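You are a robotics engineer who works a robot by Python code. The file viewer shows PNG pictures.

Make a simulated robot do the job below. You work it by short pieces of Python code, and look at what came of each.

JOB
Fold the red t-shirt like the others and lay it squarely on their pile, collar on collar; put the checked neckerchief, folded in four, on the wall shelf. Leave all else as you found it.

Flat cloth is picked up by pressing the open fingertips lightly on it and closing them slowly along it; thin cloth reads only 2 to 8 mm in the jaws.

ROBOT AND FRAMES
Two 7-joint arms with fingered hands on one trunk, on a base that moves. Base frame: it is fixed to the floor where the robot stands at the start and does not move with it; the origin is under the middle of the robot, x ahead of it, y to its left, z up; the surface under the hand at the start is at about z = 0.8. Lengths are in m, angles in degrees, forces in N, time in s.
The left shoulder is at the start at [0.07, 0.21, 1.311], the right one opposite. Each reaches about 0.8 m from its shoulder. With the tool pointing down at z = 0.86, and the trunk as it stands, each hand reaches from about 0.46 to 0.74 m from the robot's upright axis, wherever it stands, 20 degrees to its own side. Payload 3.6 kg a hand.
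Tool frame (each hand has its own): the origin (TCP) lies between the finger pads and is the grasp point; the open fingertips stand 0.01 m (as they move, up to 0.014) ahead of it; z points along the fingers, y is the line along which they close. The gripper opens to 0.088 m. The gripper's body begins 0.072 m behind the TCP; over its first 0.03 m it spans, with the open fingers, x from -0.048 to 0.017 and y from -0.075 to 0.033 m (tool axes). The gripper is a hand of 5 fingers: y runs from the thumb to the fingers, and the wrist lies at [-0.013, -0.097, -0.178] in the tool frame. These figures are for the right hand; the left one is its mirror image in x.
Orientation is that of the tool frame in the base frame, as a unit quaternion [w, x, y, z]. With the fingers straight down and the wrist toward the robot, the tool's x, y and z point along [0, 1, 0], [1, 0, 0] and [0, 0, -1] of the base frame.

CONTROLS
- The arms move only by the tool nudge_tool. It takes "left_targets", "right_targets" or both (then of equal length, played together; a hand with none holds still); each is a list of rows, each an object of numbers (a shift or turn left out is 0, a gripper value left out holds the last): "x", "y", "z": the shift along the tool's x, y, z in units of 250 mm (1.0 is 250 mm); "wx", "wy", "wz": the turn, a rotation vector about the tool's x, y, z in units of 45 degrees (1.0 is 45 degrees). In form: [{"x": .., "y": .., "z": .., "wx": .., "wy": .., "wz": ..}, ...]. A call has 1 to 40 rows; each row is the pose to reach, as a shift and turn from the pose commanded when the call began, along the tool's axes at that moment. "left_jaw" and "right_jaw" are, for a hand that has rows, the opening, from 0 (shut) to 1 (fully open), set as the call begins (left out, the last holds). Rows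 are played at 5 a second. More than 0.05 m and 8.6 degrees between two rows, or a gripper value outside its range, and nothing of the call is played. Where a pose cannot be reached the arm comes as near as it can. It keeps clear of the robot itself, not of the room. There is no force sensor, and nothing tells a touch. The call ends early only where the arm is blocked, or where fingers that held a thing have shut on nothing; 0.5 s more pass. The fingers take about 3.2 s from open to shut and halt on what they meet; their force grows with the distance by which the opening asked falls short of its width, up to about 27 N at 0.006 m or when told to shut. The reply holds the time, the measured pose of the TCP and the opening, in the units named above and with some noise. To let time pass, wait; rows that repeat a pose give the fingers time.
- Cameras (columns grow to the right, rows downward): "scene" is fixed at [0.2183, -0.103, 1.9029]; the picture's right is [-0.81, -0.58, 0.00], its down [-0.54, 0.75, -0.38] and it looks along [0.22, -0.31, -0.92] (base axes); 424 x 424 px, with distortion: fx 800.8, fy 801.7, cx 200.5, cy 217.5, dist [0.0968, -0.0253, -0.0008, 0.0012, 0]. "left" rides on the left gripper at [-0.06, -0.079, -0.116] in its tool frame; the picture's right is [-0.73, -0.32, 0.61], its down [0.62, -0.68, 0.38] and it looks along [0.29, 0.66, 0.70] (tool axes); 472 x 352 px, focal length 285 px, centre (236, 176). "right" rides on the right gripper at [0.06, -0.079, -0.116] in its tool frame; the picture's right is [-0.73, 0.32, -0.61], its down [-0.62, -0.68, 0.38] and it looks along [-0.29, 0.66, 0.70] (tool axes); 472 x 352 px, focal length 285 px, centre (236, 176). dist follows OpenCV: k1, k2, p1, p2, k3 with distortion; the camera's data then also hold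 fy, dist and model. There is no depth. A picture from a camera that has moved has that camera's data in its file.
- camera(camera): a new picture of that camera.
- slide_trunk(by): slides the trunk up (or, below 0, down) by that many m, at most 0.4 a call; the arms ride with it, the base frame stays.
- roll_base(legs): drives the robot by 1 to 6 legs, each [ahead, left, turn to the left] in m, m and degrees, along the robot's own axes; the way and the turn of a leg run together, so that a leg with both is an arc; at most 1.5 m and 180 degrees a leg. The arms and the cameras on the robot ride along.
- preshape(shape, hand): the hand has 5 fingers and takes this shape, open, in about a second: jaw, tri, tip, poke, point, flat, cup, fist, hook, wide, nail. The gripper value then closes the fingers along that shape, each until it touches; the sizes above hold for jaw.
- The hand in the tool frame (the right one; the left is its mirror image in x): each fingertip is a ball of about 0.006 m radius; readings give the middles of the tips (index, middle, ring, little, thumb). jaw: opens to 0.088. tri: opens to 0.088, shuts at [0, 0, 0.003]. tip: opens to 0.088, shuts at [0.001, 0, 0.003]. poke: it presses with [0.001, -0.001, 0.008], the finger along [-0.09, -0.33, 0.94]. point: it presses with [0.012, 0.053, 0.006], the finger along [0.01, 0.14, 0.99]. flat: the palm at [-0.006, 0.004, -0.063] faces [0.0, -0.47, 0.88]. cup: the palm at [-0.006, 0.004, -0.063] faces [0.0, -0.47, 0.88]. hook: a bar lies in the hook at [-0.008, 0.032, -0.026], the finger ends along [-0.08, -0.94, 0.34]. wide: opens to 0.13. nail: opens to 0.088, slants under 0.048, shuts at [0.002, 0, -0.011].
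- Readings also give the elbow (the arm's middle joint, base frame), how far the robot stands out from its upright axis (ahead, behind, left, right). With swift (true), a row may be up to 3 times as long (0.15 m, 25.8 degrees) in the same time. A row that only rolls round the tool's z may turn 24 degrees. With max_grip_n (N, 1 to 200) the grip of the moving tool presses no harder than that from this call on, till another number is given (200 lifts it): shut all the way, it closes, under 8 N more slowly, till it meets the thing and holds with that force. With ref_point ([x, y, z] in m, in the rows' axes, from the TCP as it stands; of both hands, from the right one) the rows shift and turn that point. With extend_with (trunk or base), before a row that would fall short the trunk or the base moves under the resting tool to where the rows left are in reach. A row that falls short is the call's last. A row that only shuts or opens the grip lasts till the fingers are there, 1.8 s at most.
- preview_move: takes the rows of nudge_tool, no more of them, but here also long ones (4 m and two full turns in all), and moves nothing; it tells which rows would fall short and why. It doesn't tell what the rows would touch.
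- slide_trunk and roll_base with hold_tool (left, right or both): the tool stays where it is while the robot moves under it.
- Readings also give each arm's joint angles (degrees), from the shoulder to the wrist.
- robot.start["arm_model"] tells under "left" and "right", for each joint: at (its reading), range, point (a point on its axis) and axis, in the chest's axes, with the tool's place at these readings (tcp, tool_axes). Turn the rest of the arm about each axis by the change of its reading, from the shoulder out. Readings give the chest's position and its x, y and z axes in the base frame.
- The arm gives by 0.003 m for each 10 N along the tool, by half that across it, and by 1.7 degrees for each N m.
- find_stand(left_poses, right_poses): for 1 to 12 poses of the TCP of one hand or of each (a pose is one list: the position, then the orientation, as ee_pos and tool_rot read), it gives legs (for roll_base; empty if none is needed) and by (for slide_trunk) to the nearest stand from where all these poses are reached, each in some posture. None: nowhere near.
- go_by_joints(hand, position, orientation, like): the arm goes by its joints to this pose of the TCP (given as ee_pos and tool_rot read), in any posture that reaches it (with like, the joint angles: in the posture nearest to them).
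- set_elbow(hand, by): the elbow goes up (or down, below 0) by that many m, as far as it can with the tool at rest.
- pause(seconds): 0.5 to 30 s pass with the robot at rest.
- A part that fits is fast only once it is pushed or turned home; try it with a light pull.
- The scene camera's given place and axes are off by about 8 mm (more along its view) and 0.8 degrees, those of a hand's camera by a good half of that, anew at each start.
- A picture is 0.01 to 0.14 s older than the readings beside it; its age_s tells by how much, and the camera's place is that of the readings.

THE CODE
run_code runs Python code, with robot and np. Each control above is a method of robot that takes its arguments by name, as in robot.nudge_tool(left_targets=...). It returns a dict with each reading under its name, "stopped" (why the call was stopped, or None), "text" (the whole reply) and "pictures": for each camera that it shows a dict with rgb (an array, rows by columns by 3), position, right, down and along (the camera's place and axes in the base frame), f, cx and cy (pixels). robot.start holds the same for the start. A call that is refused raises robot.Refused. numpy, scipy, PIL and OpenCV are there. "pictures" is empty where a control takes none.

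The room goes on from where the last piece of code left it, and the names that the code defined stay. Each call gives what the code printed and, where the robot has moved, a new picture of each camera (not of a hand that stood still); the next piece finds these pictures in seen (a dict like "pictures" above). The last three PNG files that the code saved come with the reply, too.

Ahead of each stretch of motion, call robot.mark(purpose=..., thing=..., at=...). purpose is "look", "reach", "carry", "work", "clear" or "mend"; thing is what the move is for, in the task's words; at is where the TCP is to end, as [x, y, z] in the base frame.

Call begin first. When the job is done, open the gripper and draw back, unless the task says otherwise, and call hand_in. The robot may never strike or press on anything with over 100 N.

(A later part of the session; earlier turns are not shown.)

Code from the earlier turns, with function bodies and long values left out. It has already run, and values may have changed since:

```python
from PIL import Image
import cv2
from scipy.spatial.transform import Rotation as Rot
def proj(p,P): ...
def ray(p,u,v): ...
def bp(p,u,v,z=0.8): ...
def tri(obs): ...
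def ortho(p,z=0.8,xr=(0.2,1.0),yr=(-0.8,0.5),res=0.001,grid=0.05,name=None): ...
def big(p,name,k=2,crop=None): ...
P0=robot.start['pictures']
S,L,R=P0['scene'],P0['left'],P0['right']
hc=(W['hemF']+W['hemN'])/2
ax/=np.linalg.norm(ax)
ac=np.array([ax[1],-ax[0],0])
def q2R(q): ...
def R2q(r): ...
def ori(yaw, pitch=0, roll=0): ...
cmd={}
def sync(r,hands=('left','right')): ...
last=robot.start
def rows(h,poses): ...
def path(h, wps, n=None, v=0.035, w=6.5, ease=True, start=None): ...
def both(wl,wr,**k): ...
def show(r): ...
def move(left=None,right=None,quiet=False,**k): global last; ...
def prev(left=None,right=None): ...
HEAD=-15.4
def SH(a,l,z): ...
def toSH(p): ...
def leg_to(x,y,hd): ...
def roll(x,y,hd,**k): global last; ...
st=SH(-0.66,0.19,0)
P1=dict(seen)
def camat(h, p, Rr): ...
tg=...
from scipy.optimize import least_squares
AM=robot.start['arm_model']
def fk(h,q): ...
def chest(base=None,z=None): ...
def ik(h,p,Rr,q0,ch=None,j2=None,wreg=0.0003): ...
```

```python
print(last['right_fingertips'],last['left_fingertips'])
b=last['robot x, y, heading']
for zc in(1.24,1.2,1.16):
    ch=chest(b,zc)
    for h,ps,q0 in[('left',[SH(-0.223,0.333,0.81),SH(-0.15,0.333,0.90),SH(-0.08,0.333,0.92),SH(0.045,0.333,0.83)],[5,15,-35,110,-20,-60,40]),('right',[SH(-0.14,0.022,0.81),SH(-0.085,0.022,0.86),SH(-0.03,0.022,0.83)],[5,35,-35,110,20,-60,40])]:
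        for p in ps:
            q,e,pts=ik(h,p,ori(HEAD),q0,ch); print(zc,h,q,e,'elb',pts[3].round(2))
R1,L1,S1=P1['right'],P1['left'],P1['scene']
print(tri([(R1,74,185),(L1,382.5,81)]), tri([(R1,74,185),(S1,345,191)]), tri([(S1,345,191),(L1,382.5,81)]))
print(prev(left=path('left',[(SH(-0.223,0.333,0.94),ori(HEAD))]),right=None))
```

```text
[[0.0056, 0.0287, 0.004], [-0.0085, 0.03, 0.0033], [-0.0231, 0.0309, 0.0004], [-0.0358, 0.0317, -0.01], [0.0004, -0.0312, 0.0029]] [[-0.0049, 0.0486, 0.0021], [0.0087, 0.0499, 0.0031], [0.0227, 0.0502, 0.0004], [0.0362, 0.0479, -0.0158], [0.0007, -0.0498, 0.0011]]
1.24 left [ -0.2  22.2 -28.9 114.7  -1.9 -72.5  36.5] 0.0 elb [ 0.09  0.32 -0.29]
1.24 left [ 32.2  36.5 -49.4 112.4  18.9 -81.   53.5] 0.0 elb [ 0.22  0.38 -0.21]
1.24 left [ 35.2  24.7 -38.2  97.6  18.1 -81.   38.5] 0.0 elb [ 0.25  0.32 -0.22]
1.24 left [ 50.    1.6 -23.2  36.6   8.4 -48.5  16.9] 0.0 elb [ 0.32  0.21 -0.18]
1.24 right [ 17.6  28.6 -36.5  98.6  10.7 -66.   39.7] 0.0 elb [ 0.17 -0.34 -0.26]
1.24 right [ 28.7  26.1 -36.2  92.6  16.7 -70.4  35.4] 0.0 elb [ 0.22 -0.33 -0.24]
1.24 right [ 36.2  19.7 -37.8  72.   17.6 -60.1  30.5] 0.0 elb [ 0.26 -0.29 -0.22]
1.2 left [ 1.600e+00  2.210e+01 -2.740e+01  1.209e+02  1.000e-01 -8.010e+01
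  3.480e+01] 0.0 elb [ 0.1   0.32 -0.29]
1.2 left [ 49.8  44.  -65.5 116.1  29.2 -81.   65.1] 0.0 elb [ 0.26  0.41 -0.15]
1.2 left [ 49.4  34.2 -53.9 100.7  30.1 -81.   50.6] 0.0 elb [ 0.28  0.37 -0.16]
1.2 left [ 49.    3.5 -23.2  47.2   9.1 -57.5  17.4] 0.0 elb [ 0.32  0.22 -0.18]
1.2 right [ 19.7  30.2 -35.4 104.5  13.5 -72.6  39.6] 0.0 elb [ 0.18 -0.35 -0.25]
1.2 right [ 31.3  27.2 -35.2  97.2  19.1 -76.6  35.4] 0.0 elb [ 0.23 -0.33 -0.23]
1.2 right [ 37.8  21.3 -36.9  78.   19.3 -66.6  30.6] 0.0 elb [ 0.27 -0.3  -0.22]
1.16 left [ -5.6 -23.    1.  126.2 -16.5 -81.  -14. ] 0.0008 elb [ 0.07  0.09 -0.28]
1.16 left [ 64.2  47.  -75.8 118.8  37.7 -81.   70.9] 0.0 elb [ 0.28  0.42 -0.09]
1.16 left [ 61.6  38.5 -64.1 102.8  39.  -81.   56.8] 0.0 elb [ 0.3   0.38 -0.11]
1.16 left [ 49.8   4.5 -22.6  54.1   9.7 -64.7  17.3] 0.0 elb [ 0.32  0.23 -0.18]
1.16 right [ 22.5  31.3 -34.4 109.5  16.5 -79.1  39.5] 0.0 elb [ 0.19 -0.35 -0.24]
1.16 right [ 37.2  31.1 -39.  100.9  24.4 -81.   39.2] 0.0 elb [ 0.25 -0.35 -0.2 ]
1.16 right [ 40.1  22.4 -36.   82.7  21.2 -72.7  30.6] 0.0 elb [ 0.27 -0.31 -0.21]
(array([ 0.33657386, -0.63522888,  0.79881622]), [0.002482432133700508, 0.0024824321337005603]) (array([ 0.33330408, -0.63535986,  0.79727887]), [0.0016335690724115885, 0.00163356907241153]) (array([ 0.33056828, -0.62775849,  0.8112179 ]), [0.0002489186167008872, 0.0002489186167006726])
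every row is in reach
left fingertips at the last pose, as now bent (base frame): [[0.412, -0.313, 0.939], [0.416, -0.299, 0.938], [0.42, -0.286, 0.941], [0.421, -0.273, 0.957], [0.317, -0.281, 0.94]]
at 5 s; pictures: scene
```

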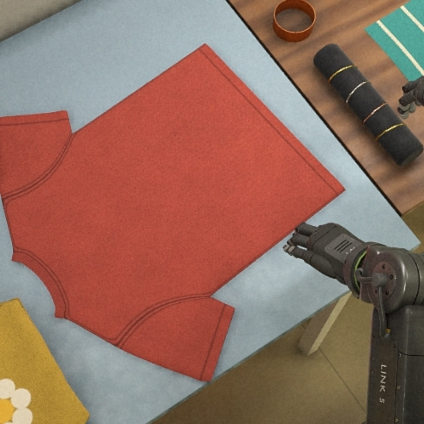

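```python
O=ori(HEAD)
gL=SH(-0.219,0.333,0.81); gR=SH(-0.139,0.022,0.81)
robot.mark(purpose='reach',thing='red t-shirt',at=gL.tolist())
pl,pr=both([(SH(-0.219,0.333,0.905),O)],[(SH(-0.139,0.022,0.905),O)])
r=move(pl,pr,left_jaw=0.42,right_jaw=0.38)
def trunk(by,**k):
    global last
    r=robot.slide_trunk(by=by,**k); last=r
    hold=k.get('hold_tool'); sync(r,[h for h in('left','right') if hold not in (h,'both')])
    print('chest',r['chest position']); show(r)
    if r['stopped']: print(r['text'])
    return r
r=trunk(-0.065)
print(r['left_fingertips'],r['right_fingertips'])
```

```text
t 8.2 stopped None
left [ 0.3698 -0.296   0.9052] err mm [-0.2  1.6  0.2] ang 0.2 grip 0.0364 J [-1.2, 16.8, -23.3, 118.0, -2.2, -76.8, 28.8] elb [0.073, -0.061, 1.014]
right [ 0.3651 -0.617   0.9057] err mm [0.7 1.7 0.7] ang 0.2 grip 0.0332 J [21.0, 31.8, -39.3, 102.6, 13.2, -69.8, 43.0] elb [-0.006, -0.708, 1.067]
chest [-0.089, -0.3152, 1.2459]
t 9.5 stopped None
left [ 0.3699 -0.2956  0.8412] err mm [0. 0. 0.] ang 0.0 grip 0.0364 J [-1.2, 17.0, -23.3, 118.3, -2.1, -77.0, 28.9] elb [0.074, -0.06, 0.949]
right [ 0.3648 -0.6174  0.841 ] err mm [0. 0. 0.] ang 0.0 grip 0.0332 J [21.3, 32.3, -39.8, 102.7, 13.4, -69.8, 43.5] elb [-0.006, -0.71, 1.003]
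[[-0.0052, 0.0234, 0.0026], [0.0095, 0.0243, 0.0036], [0.0229, 0.0249, -0.0001], [0.0365, 0.0265, -0.01], [-0.0006, -0.0246, 0.002]] [[0.0052, 0.0236, 0.0041], [-0.0088, 0.0222, 0.0031], [-0.0233, 0.0231, 0.0003], [-0.0364, 0.0254, -0.01], [-0.0003, -0.0231, 0.0017]]
at 10 s; pictures: scene, right, left
```

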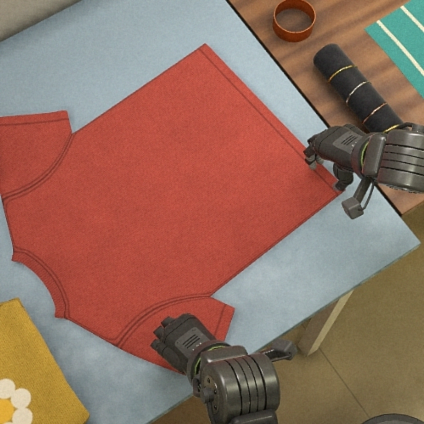

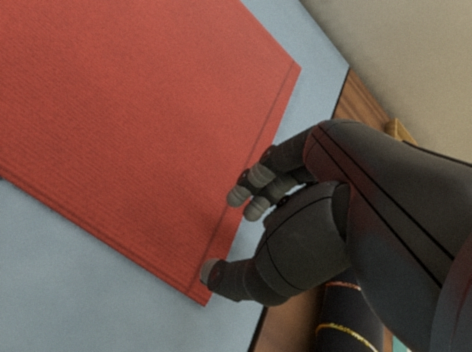

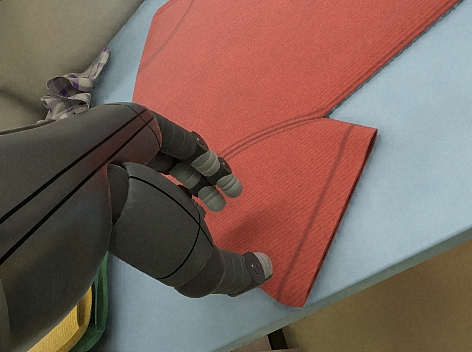

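```python
P2=dict(seen); L2,R2,S2=P2['left'],P2['right'],P2['scene']
def tips(r,h): return np.array(r[h+'_ee_pos'])+q2R(r[h+'_tool_rot']).apply(np.array(r[h+'_fingertips']))
def mark_img(p,Ps,name,k=3,crop=None,rad=0.006):
    im=np.ascontiguousarray(cv2.resize(p['rgb'],None,fx=k,fy=k,interpolation=cv2.INTER_CUBIC))
    for X in Ps:
        uv=proj(p,X); d=(X-p['position'])@p['along']
        if np.isfinite(uv).all(): cv2.circle(im,(int((uv[0]+.5)*k),int((uv[1]+.5)*k)),max(2,int(rad*p['f']/d*k)),(0,255,0),1)
    if crop: im=im[crop[1]*k:crop[3]*k,crop[0]*k:crop[2]*k]
    Image.fromarray(im).save(name)
mark_img(L2,tips(last,'left'),'a.png'); mark_img(R2,tips(last,'right'),'b.png')
print('hemN R1+R2',tri([(R1,74,185),(R2,204,307)]))
print('hemF R1+R2',tri([(R1,218,40),(R2,301,68)]))
print('slN_lo L2+R0',tri([(L2,377.5,129),(R,93,243)]))
for nm,p,uv in[('hemN',R2,(204,307)),('hemF',R2,(301,68)),('slN_lo',L2,(377.5,129)),('slN_hi',L2,(302,307)),('pitN',L2,(326,118))]:
    print(nm,[toSH(bp(p,*uv,z=z)).round(3).tolist() for z in(0.798,0.803,0.808)])
mark_img(S2,np.r_[tips(last,'left'),tips(last,'right')],'c.png',k=3)
```

```text
hemN R1+R2 (array([ 0.33442423, -0.63584982,  0.79535605]), [0.0012001622776067948, 0.0012001622776066391])
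hemF R1+R2 (array([ 0.6540521 , -0.72483167,  0.79654675]), [0.0006244674354956153, 0.0006244674354955824])
slN_lo L2+R0 (array([ 0.36259033, -0.38527609,  0.80863582]), [0.0011082749592210908, 0.0011082749592210975])
hemN [[-0.165, -0.001, 0.798], [-0.167, 0.002, 0.803], [-0.169, 0.005, 0.808]]
hemF [[0.166, -0.003, 0.798], [0.154, 0.0, 0.803], [0.142, 0.003, 0.808]]
slN_lo [[-0.195, 0.245, 0.798], [-0.198, 0.246, 0.803], [-0.202, 0.247, 0.808]]
slN_hi [[-0.257, 0.34, 0.798], [-0.258, 0.338, 0.803], [-0.259, 0.335, 0.808]]
pitN [[-0.162, 0.262, 0.798], [-0.167, 0.262, 0.803], [-0.171, 0.263, 0.808]]
at 10 s; pictures: a.png, b.png, c.png
```

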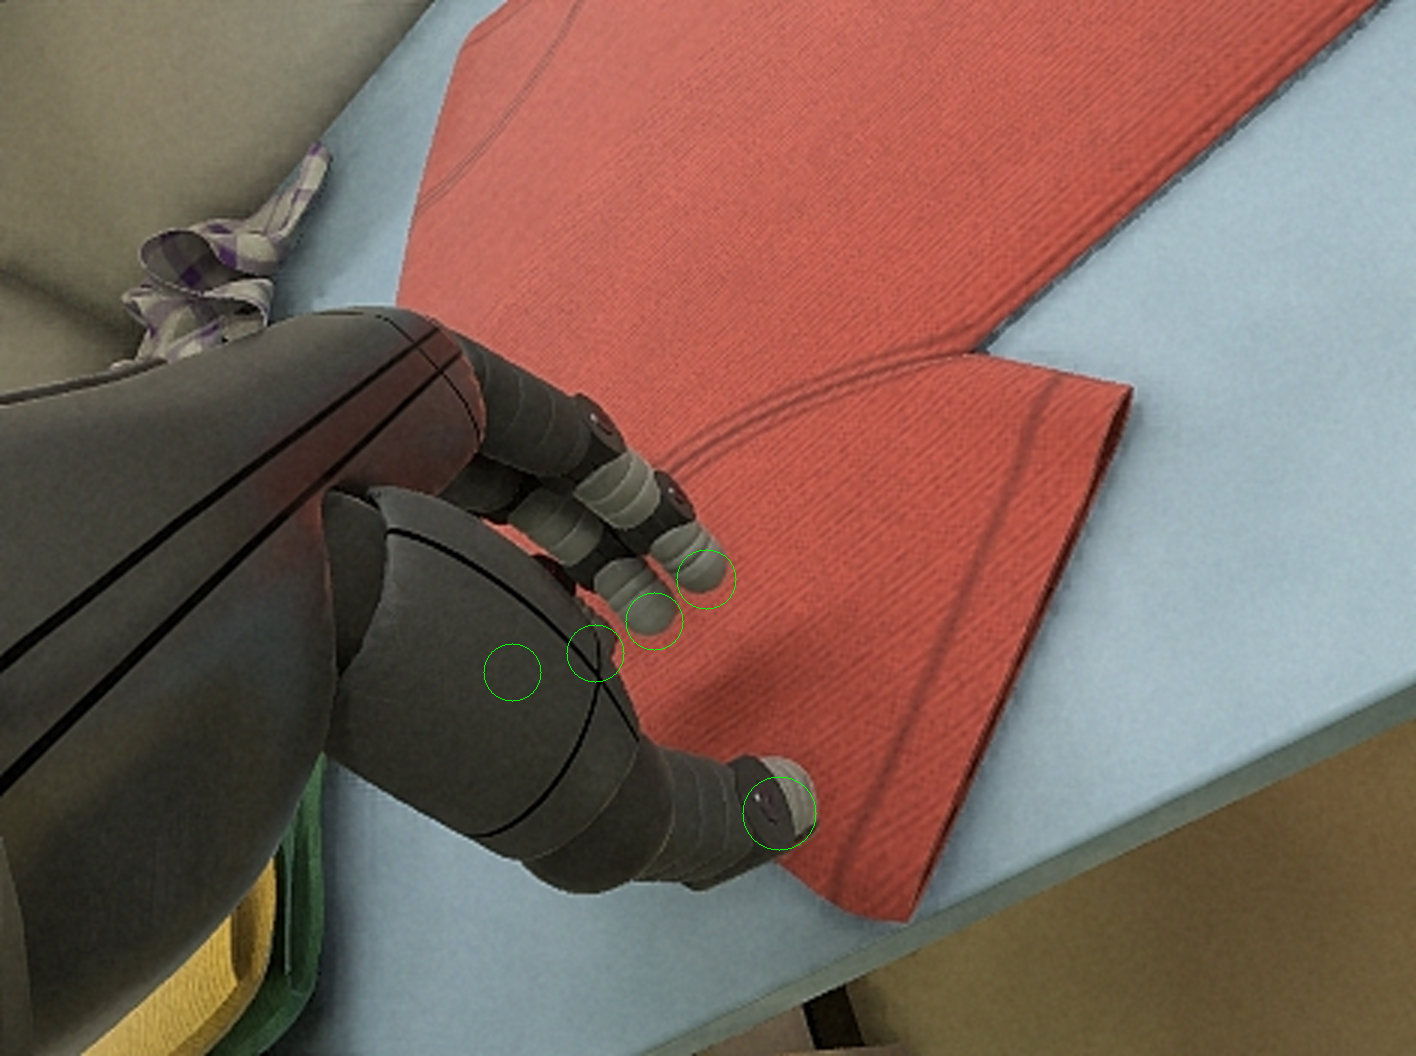

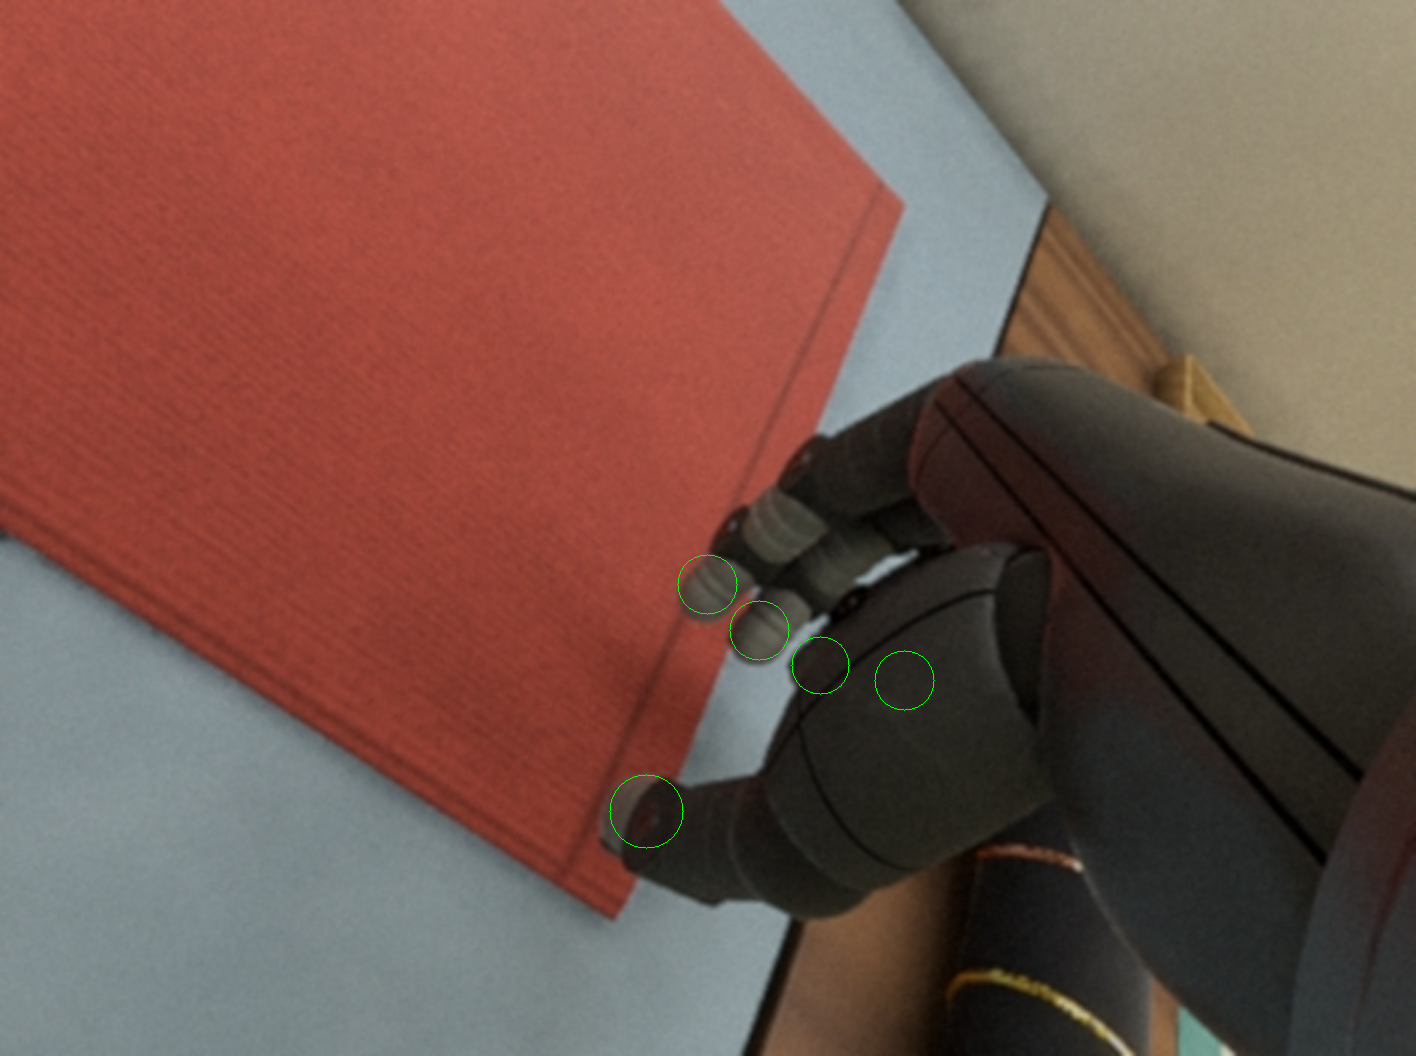

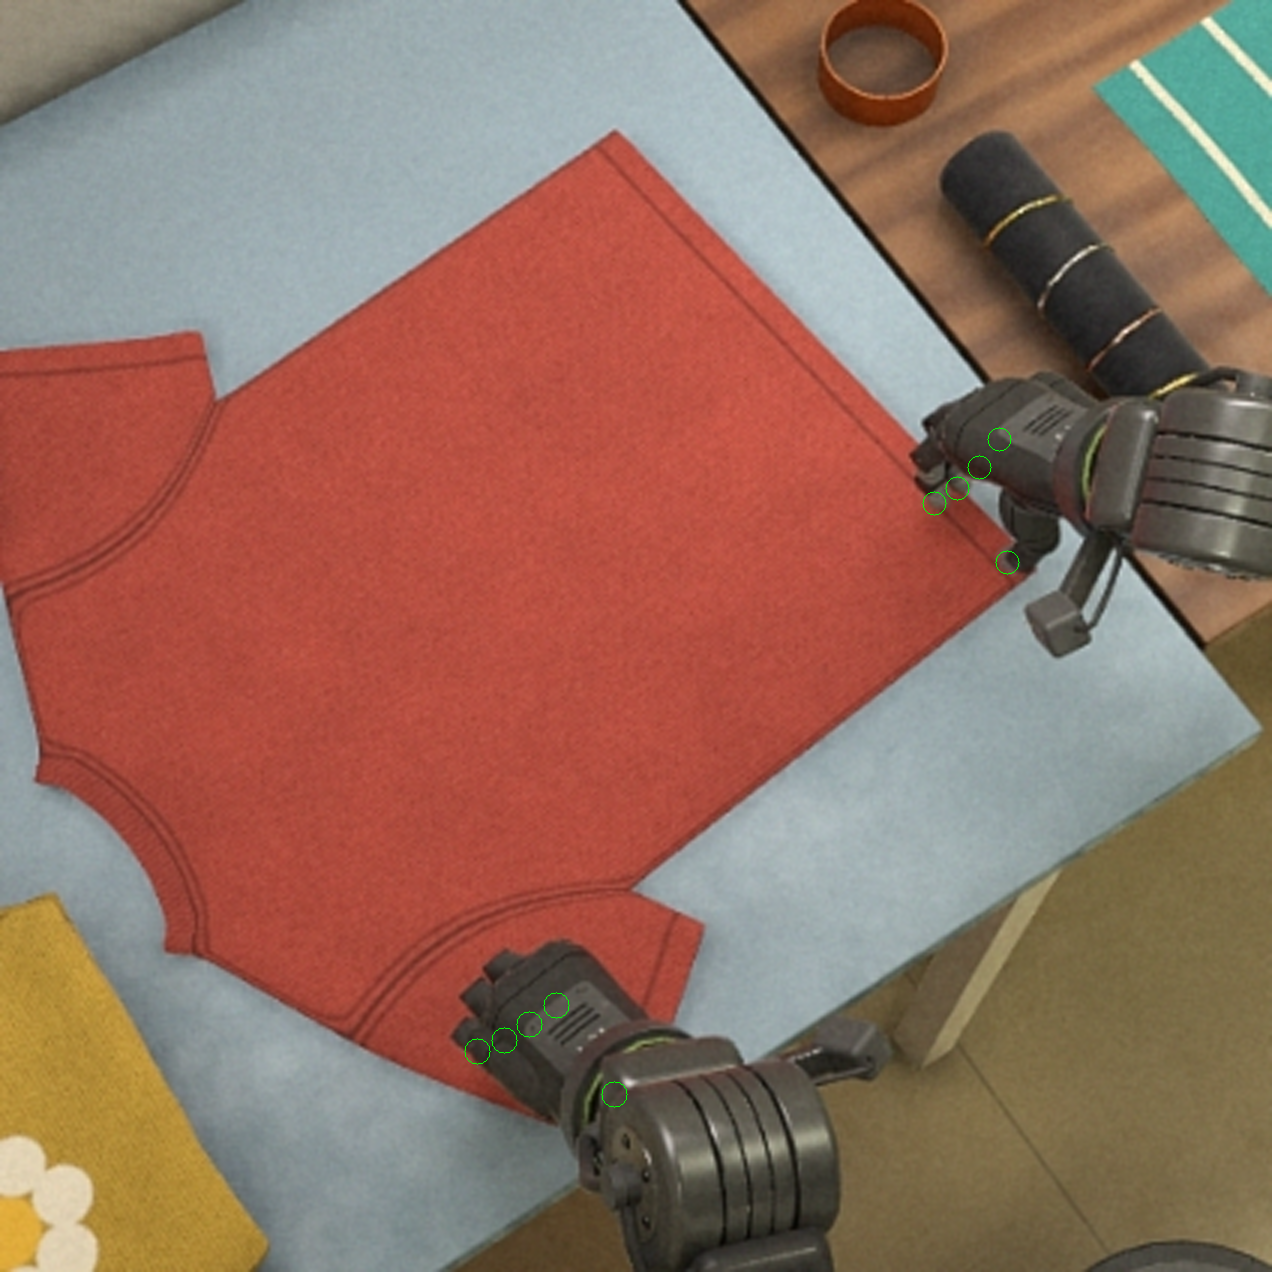

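```python
O=ori(HEAD,1.5)
aL,lL,aR,lR=-0.221,0.334,-0.139,0.022
def line(h,p,Rr,n):
    return path(h,[(p,Rr)],n=n,ease=False)
r=move([(SH(aL,lL,z),O) for z in(0.828,0.818,0.813,0.811)],[(SH(aR,lR,z),O) for z in(0.828,0.818,0.813,0.811)])
print(r['left_fingertips'],r['right_fingertips'])
```

```text
t 10.8 stopped None
left [ 0.3678 -0.2963  0.8117] err mm [-0.5 -0.2  0.7] ang 0.3 grip 0.0366 J [-3.5, 16.8, -23.8, 114.0, -4.4, -69.6, 30.3] elb [0.061, -0.058, 0.948]
right [ 0.3641 -0.618   0.8108] err mm [-0.3  0.7 -0.2] ang 0.3 grip 0.0334 J [19.1, 31.2, -40.6, 98.4, 10.2, -63.4, 44.0] elb [-0.013, -0.703, 0.996]
[[-0.0052, 0.0234, 0.0026], [0.0095, 0.0243, 0.0036], [0.0229, 0.0249, -0.0001], [0.0365, 0.0265, -0.01], [-0.0006, -0.0246, 0.002]] [[0.0052, 0.0236, 0.0041], [-0.009, 0.0227, 0.0026], [-0.0233, 0.0231, 0.0003], [-0.0364, 0.0254, -0.01], [-0.0003, -0.0231, 0.0017]]
at 11 s; pictures: scene, right, left
```

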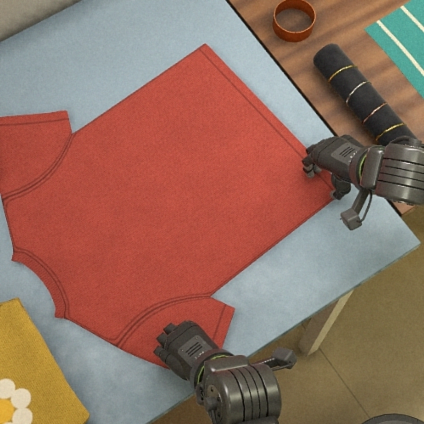

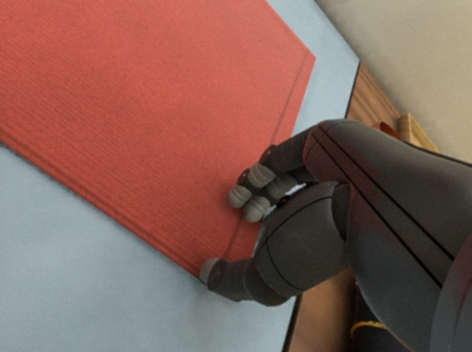

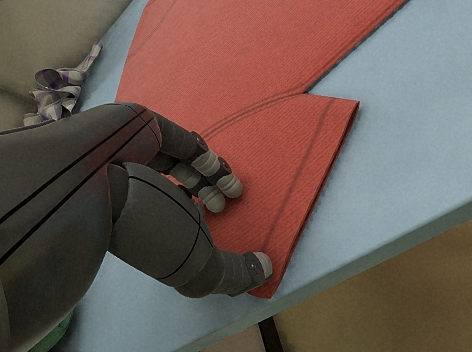

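```python
P3=dict(seen)
r=move([(SH(aL,lL,0.808),O)],[(SH(aR,lR,0.808),O)])
print(r['left_fingertips'],r['right_fingertips'])
print(tips(r,'left')[:,2].round(4),tips(r,'right')[:,2].round(4))
```

```text
t 11.6 stopped None
left [ 0.3678 -0.2963  0.8114] err mm [-0.5 -0.2  3.4] ang 0.4 grip 0.0376 J [-3.3, 16.7, -23.8, 113.6, -4.2, -69.5, 30.3] elb [0.062, -0.059, 0.948]
right [ 0.3636 -0.618   0.8106] err mm [-0.8  0.7  2.6] ang 0.3 grip 0.0332 J [19.1, 31.2, -40.6, 98.2, 10.2, -63.1, 43.9] elb [-0.013, -0.702, 0.996]
[[-0.0052, 0.0234, 0.0026], [0.0095, 0.0243, 0.0036], [0.0229, 0.0249, -0.0001], [0.0365, 0.0265, -0.01], [-0.0006, -0.0246, 0.002]] [[0.0052, 0.0236, 0.0041], [-0.009, 0.0227, 0.0026], [-0.0233, 0.0231, 0.0003], [-0.0364, 0.0254, -0.01], [-0.0003, -0.0231, 0.0017]]
[0.8093 0.8083 0.8119 0.8218 0.8089] [0.8071 0.8086 0.8109 0.8212 0.8083]
at 12 s; pictures: scene
```

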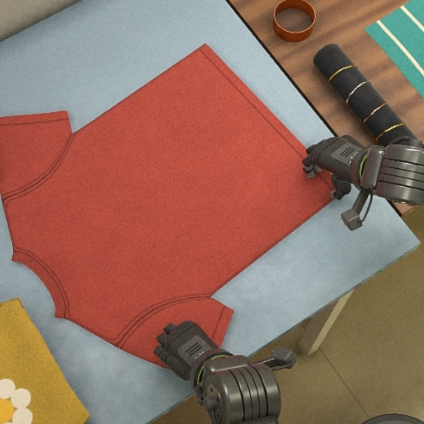

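```python
def gather(h,dvec,n,hold=2,dz=0.0):
    p,Rr=cmd[h]; dvec=np.asarray(dvec,float)+[0,0,dz]
    return [(p+dvec*min(1,(i+1)/n),Rr) for i in range(n+hold)]
r=move(gather('left',ac*0.015,6,2,dz=0.001),gather('right',ac*0.0135,6,2,dz=0.0005),left_jaw=0,right_jaw=0)
print(r['left_fingertips'],r['right_fingertips'])
```

```text
t 15.0 stopped None
left [ 0.382  -0.3004  0.8125] err mm [-0.8 -0.3  3.5] ang 0.2 grip 0.0 J [-0.8, 16.1, -23.7, 111.2, -3.5, -69.4, 29.7] elb [0.074, -0.065, 0.948]
right [ 0.3767 -0.6212  0.8112] err mm [-0.7  1.   2.7] ang 0.3 grip 0.0 J [21.1, 30.0, -40.6, 95.2, 11.1, -62.5, 42.6] elb [-0.002, -0.699, 0.997]
[[-0.0065, 0.0032, 0.0045], [0.0088, -0.0001, 0.0037], [0.0223, -0.0008, 0.0008], [0.0361, 0.0004, -0.011], [0.0011, -0.0112, 0.004]] [[0.0049, 0.0014, 0.0032], [-0.0085, 0.0023, 0.0037], [-0.0226, -0.001, 0.0017], [-0.0355, 0.0, -0.0098], [0.0002, -0.0082, 0.0031]]
at 15 s; pictures: scene, right, left
```

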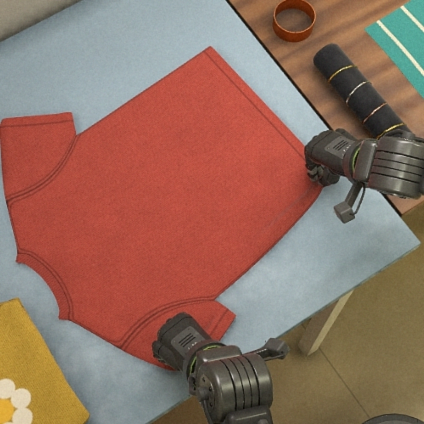

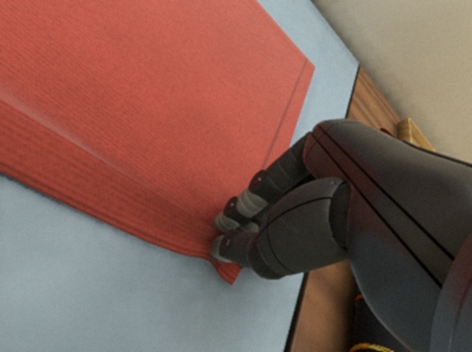

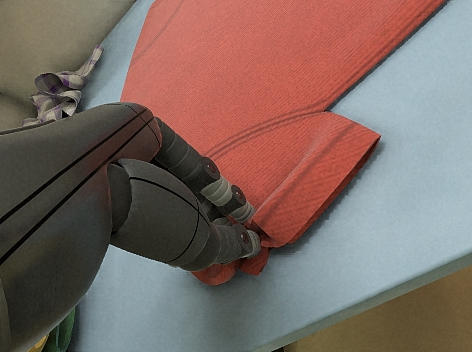

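```python
P4=dict(seen)
big(P4['left'],'a.png',4,(150,80,410,320)); big(P4['right'],'b.png',4,(100,120,360,340))
def orthoF(p,o,ea,el,ar,lr,z=0.803,res=0.001,grid=0.05,name=None):
    # rows: across (far at top); columns: along (left = +)
    As=np.arange(ar[1],ar[0],-res); Ls=np.arange(lr[1],lr[0],-res)
    A,Lg=np.meshgrid(As,Ls,indexing='ij')
    P=np.array([o[0],o[1],z])+A[...,None]*ea+Lg[...,None]*el
    uv=np.nan_to_num(proj(p,P),nan=-10).astype(np.float32)
    im=np.ascontiguousarray(cv2.remap(p['rgb'],uv[...,0],uv[...,1],cv2.INTER_CUBIC))
    if grid:
        ov=im.copy(); ga=np.arange(np.ceil(ar[0]/grid)*grid,ar[1],grid); gl=np.arange(np.ceil(lr[0]/grid)*grid,lr[1],grid)
        for x in ga: r_=int(round((ar[1]-x)/res)); cv2.line(ov,(0,r_),(im.shape[1],r_),(255,255,255),1)
        for y in gl: c=int(round((lr[1]-y)/res)); cv2.line(ov,(c,0),(c,im.shape[0]),(255,255,255),1)
        im=cv2.addWeighted(im,0.8,ov,0.2,0)
        for x in ga: cv2.putText(im,f'{x:.2f}',(2,int(round((ar[1]-x)/res))-2),0,0.4,(255,255,0),1)
        for y in gl: cv2.putText(im,f'{y:.2f}',(int(round((lr[1]-y)/res))+1,11),0,0.4,(255,255,0),1)
    if name: Image.fromarray(im).save(name)
    return im
def oS(p,name,z=0.803,ar=(-0.3,0.3),lr=(-0.08,0.55),res=0.0007): return orthoF(p,hc,ac,ax,ar,lr,z=z,res=res,name=name)
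oS(P4['scene'],'c.png');
```

```text
at 15 s; pictures: a.png, b.png, c.png
```

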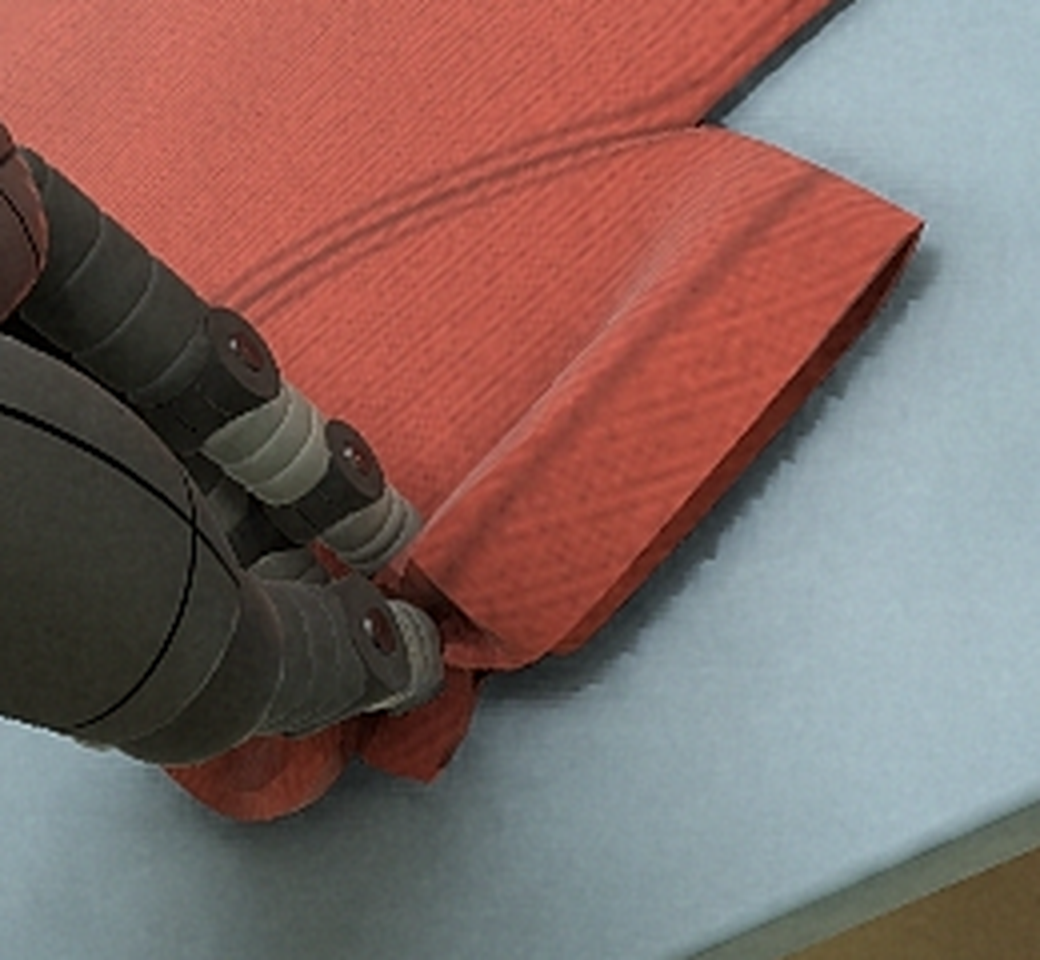

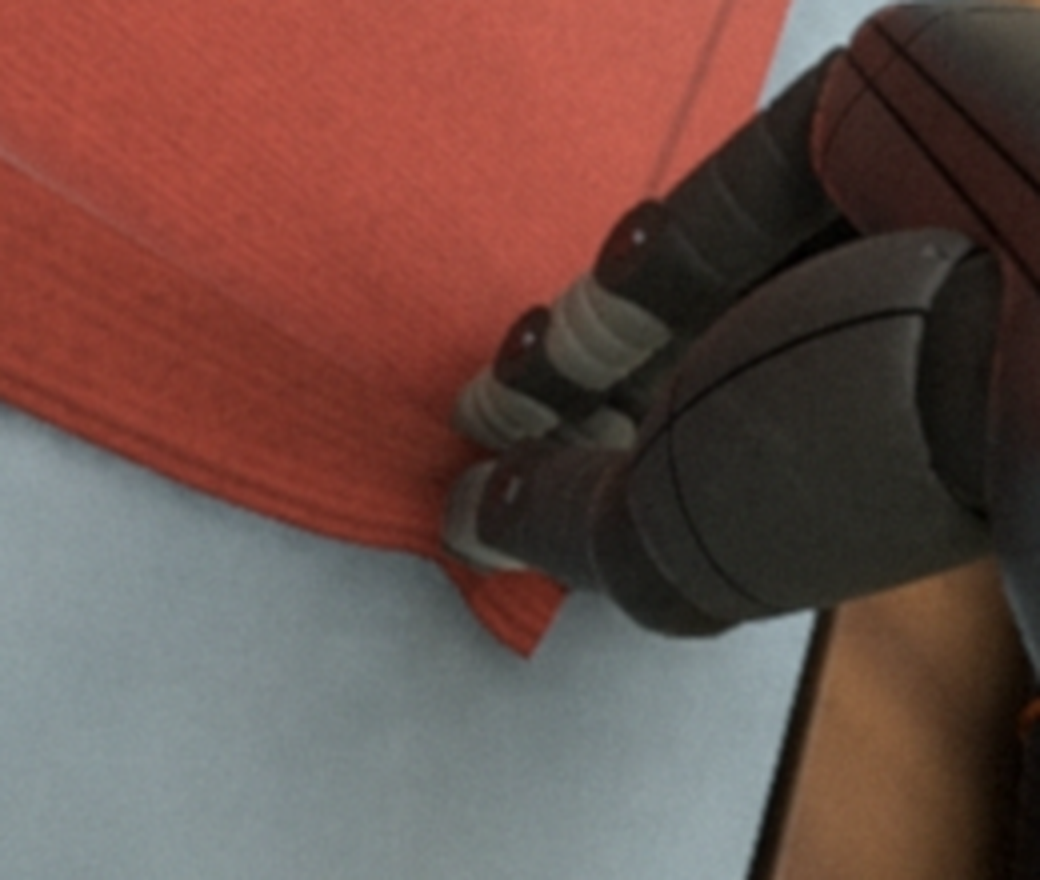

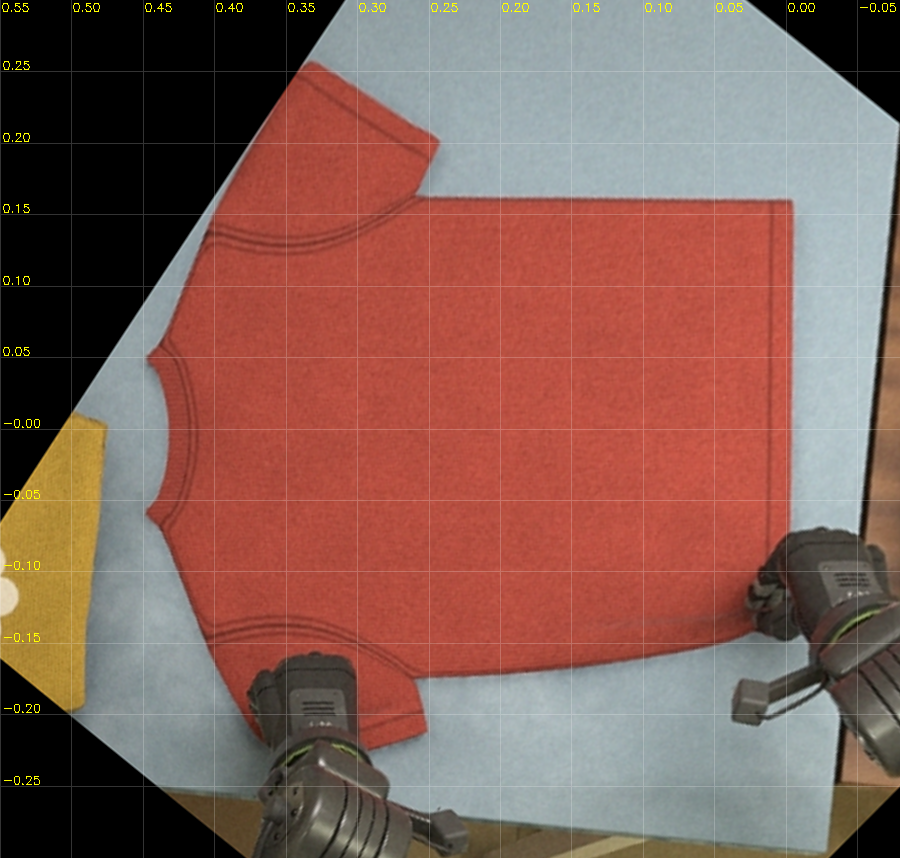

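```python
def arc(a0,a1,l0,l1,z0,z1,hgt,o0,o1,n,t0=0,t1=1):
    out=[]
    for i in range(1,n+1):
        s=i/n; s=s-0.5*np.sin(2*np.pi*s)/(2*np.pi); t=t0+(t1-t0)*s; th=np.pi*t; w=(1-np.cos(th))/2
        Rr=o0*Rot.from_rotvec((o0.inv()*o1).as_rotvec()*t)
        out.append((SH(a0+(a1-a0)*w,l0+(l1-l0)*w,z0+(z1-z0)*w+hgt*np.sin(th)),Rr))
    return out
pl=arc(-0.206,0.014,lL,lL,0.812,0.832,0.088,O,ori(HEAD,0),18)
pr=arc(-0.1255,-0.058,lR,lR,0.811,0.826,0.028,O,ori(HEAD,-15),18)
print(prev(pl,pr))
```

```text
every row is in reach
left fingertips at the last pose, as now bent (base frame): [[0.596, -0.364, 0.828], [0.597, -0.348, 0.828], [0.6, -0.336, 0.831], [0.604, -0.323, 0.843], [0.587, -0.356, 0.829]]
right fingertips at the last pose, as now bent (base frame): [[0.445, -0.635, 0.822], [0.441, -0.648, 0.822], [0.435, -0.662, 0.824], [0.436, -0.674, 0.835], [0.433, -0.637, 0.825]]
at 15 s; pictures: scene
```

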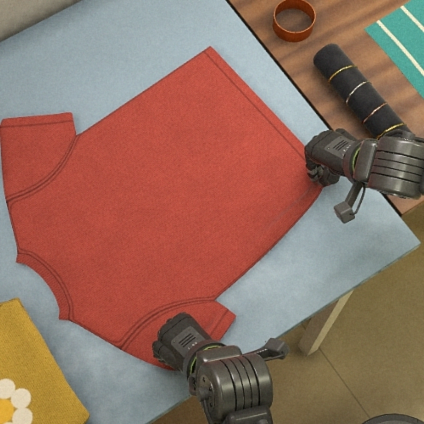

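```python
robot.mark(purpose='work',thing='red t-shirt',at=pl[-1][0].tolist())
r=move(pl,pr)
oS(robot.camera(camera='scene')['pictures']['scene'],'c.png');
```

```text
t 19.6 stopped None
left [ 0.595  -0.358   0.8309] err mm [ 0.1  0.6 -1.1] ang 0.2 grip 0.0 J [44.5, 11.6, -39.4, 54.9, 16.8, -54.4, 29.3] elb [0.265, -0.15, 1.045]
right [ 0.4425 -0.6395  0.825 ] err mm [-0.   0.7 -1. ] ang 0.3 grip 0.0 J [41.0, 19.3, -40.5, 67.2, 28.2, -72.1, 26.9] elb [0.1, -0.673, 1.037]
at 20 s; pictures: scene, right, left, c.png
```

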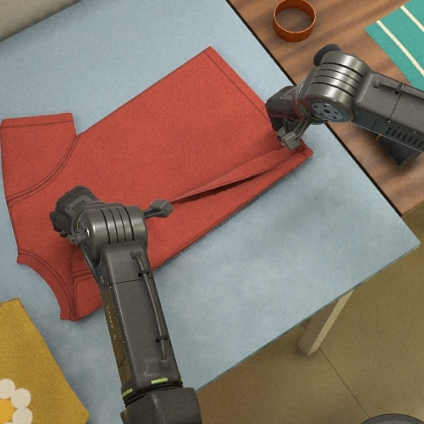

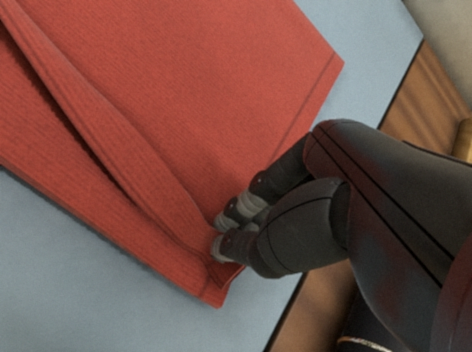

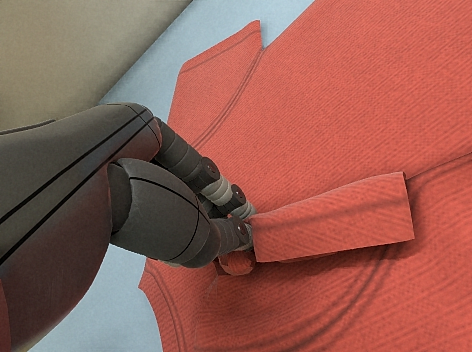

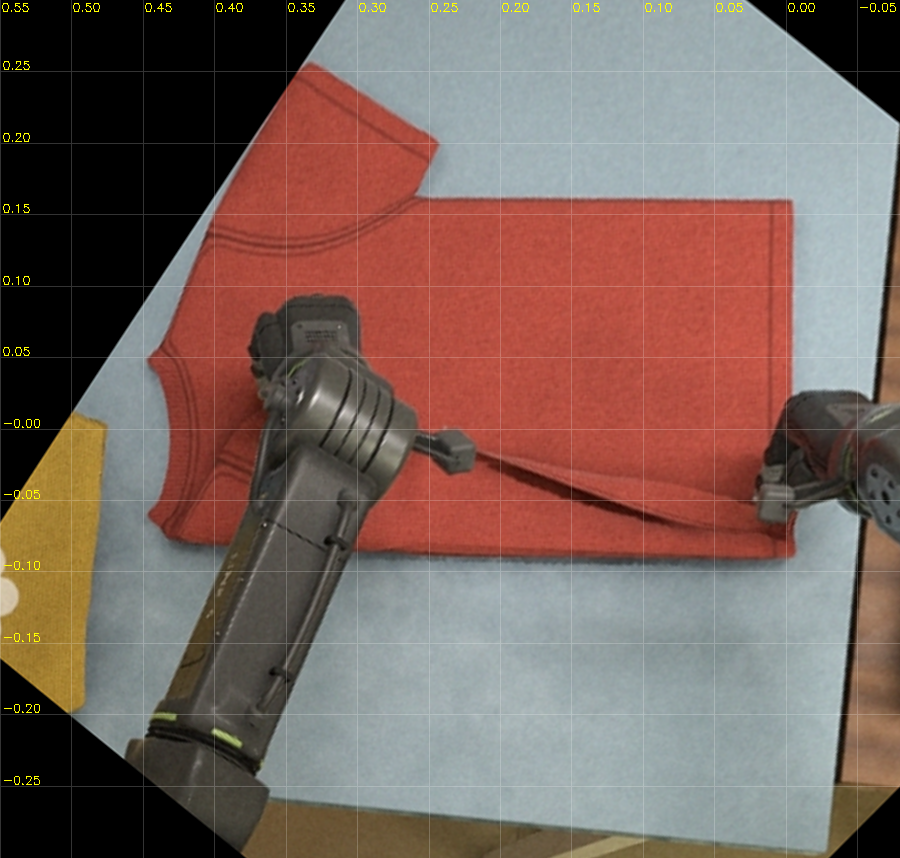

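```python
P5=dict(seen)
r=move(line('left',SH(0.002,lL,0.823),ori(HEAD,0),3),line('right',SH(-0.058,lR,0.822),ori(HEAD,-10),3),quiet=True)
robot.mark(purpose='clear',thing='red t-shirt',at=SH(0.022,lL,0.83).tolist())
r=move(line('left',SH(0.020,lL,0.828),ori(HEAD,3),8),line('right',SH(-0.040,lR,0.826),ori(HEAD,3),8),left_jaw=0.5,right_jaw=0.5)
oS(robot.camera(camera='scene')['pictures']['scene'],'c.png');
```

```text
t 26.1 stopped None
left [ 0.601  -0.3598  0.827 ] err mm [ 0.3  0.4 -1. ] ang 0.3 grip 0.0442 J [44.0, 11.3, -39.4, 53.8, 14.6, -50.7, 30.3] elb [0.263, -0.151, 1.042]
right [ 0.4604 -0.6444  0.8252] err mm [ 0.5  0.6 -0.8] ang 0.2 grip 0.0436 J [33.2, 22.5, -40.0, 76.4, 15.0, -57.1, 35.0] elb [0.064, -0.68, 1.015]
at 26 s; pictures: scene, right, left, c.png
```

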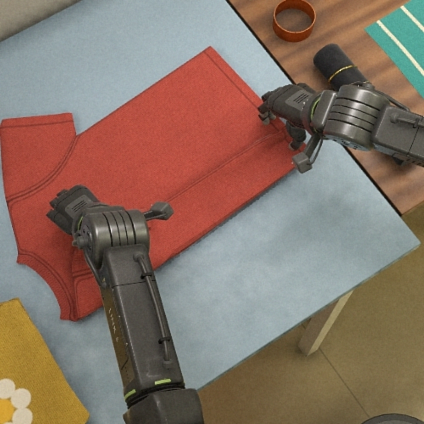

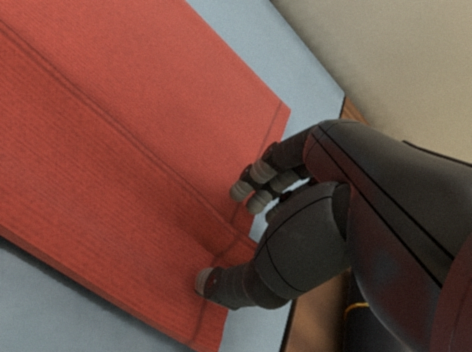

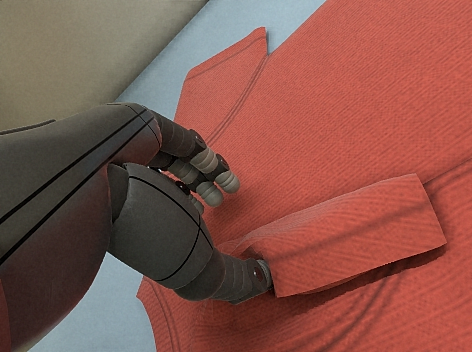

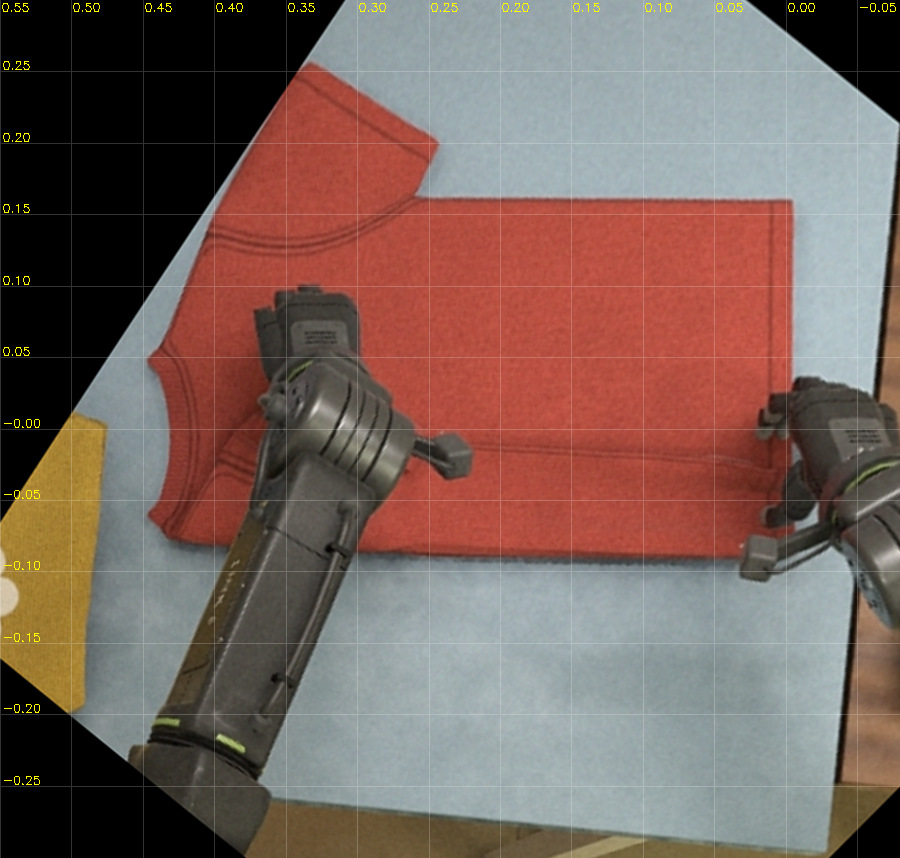

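```python
P6=dict(seen)
big(P6['left'],'a.png',4,(150,130,472,352))
oS(P6['left'],'b.png',z=0.815,ar=(-0.1,0.12),lr=(0.15,0.47),res=0.0003)
print([toSH(t).round(3).tolist() for t in tips(last,'left')])
```

```text
[[0.049, 0.33, 0.825], [0.048, 0.343, 0.825], [0.048, 0.358, 0.828], [0.05, 0.371, 0.838], [-0.009, 0.335, 0.822]]
at 26 s; pictures: a.png, b.png
```

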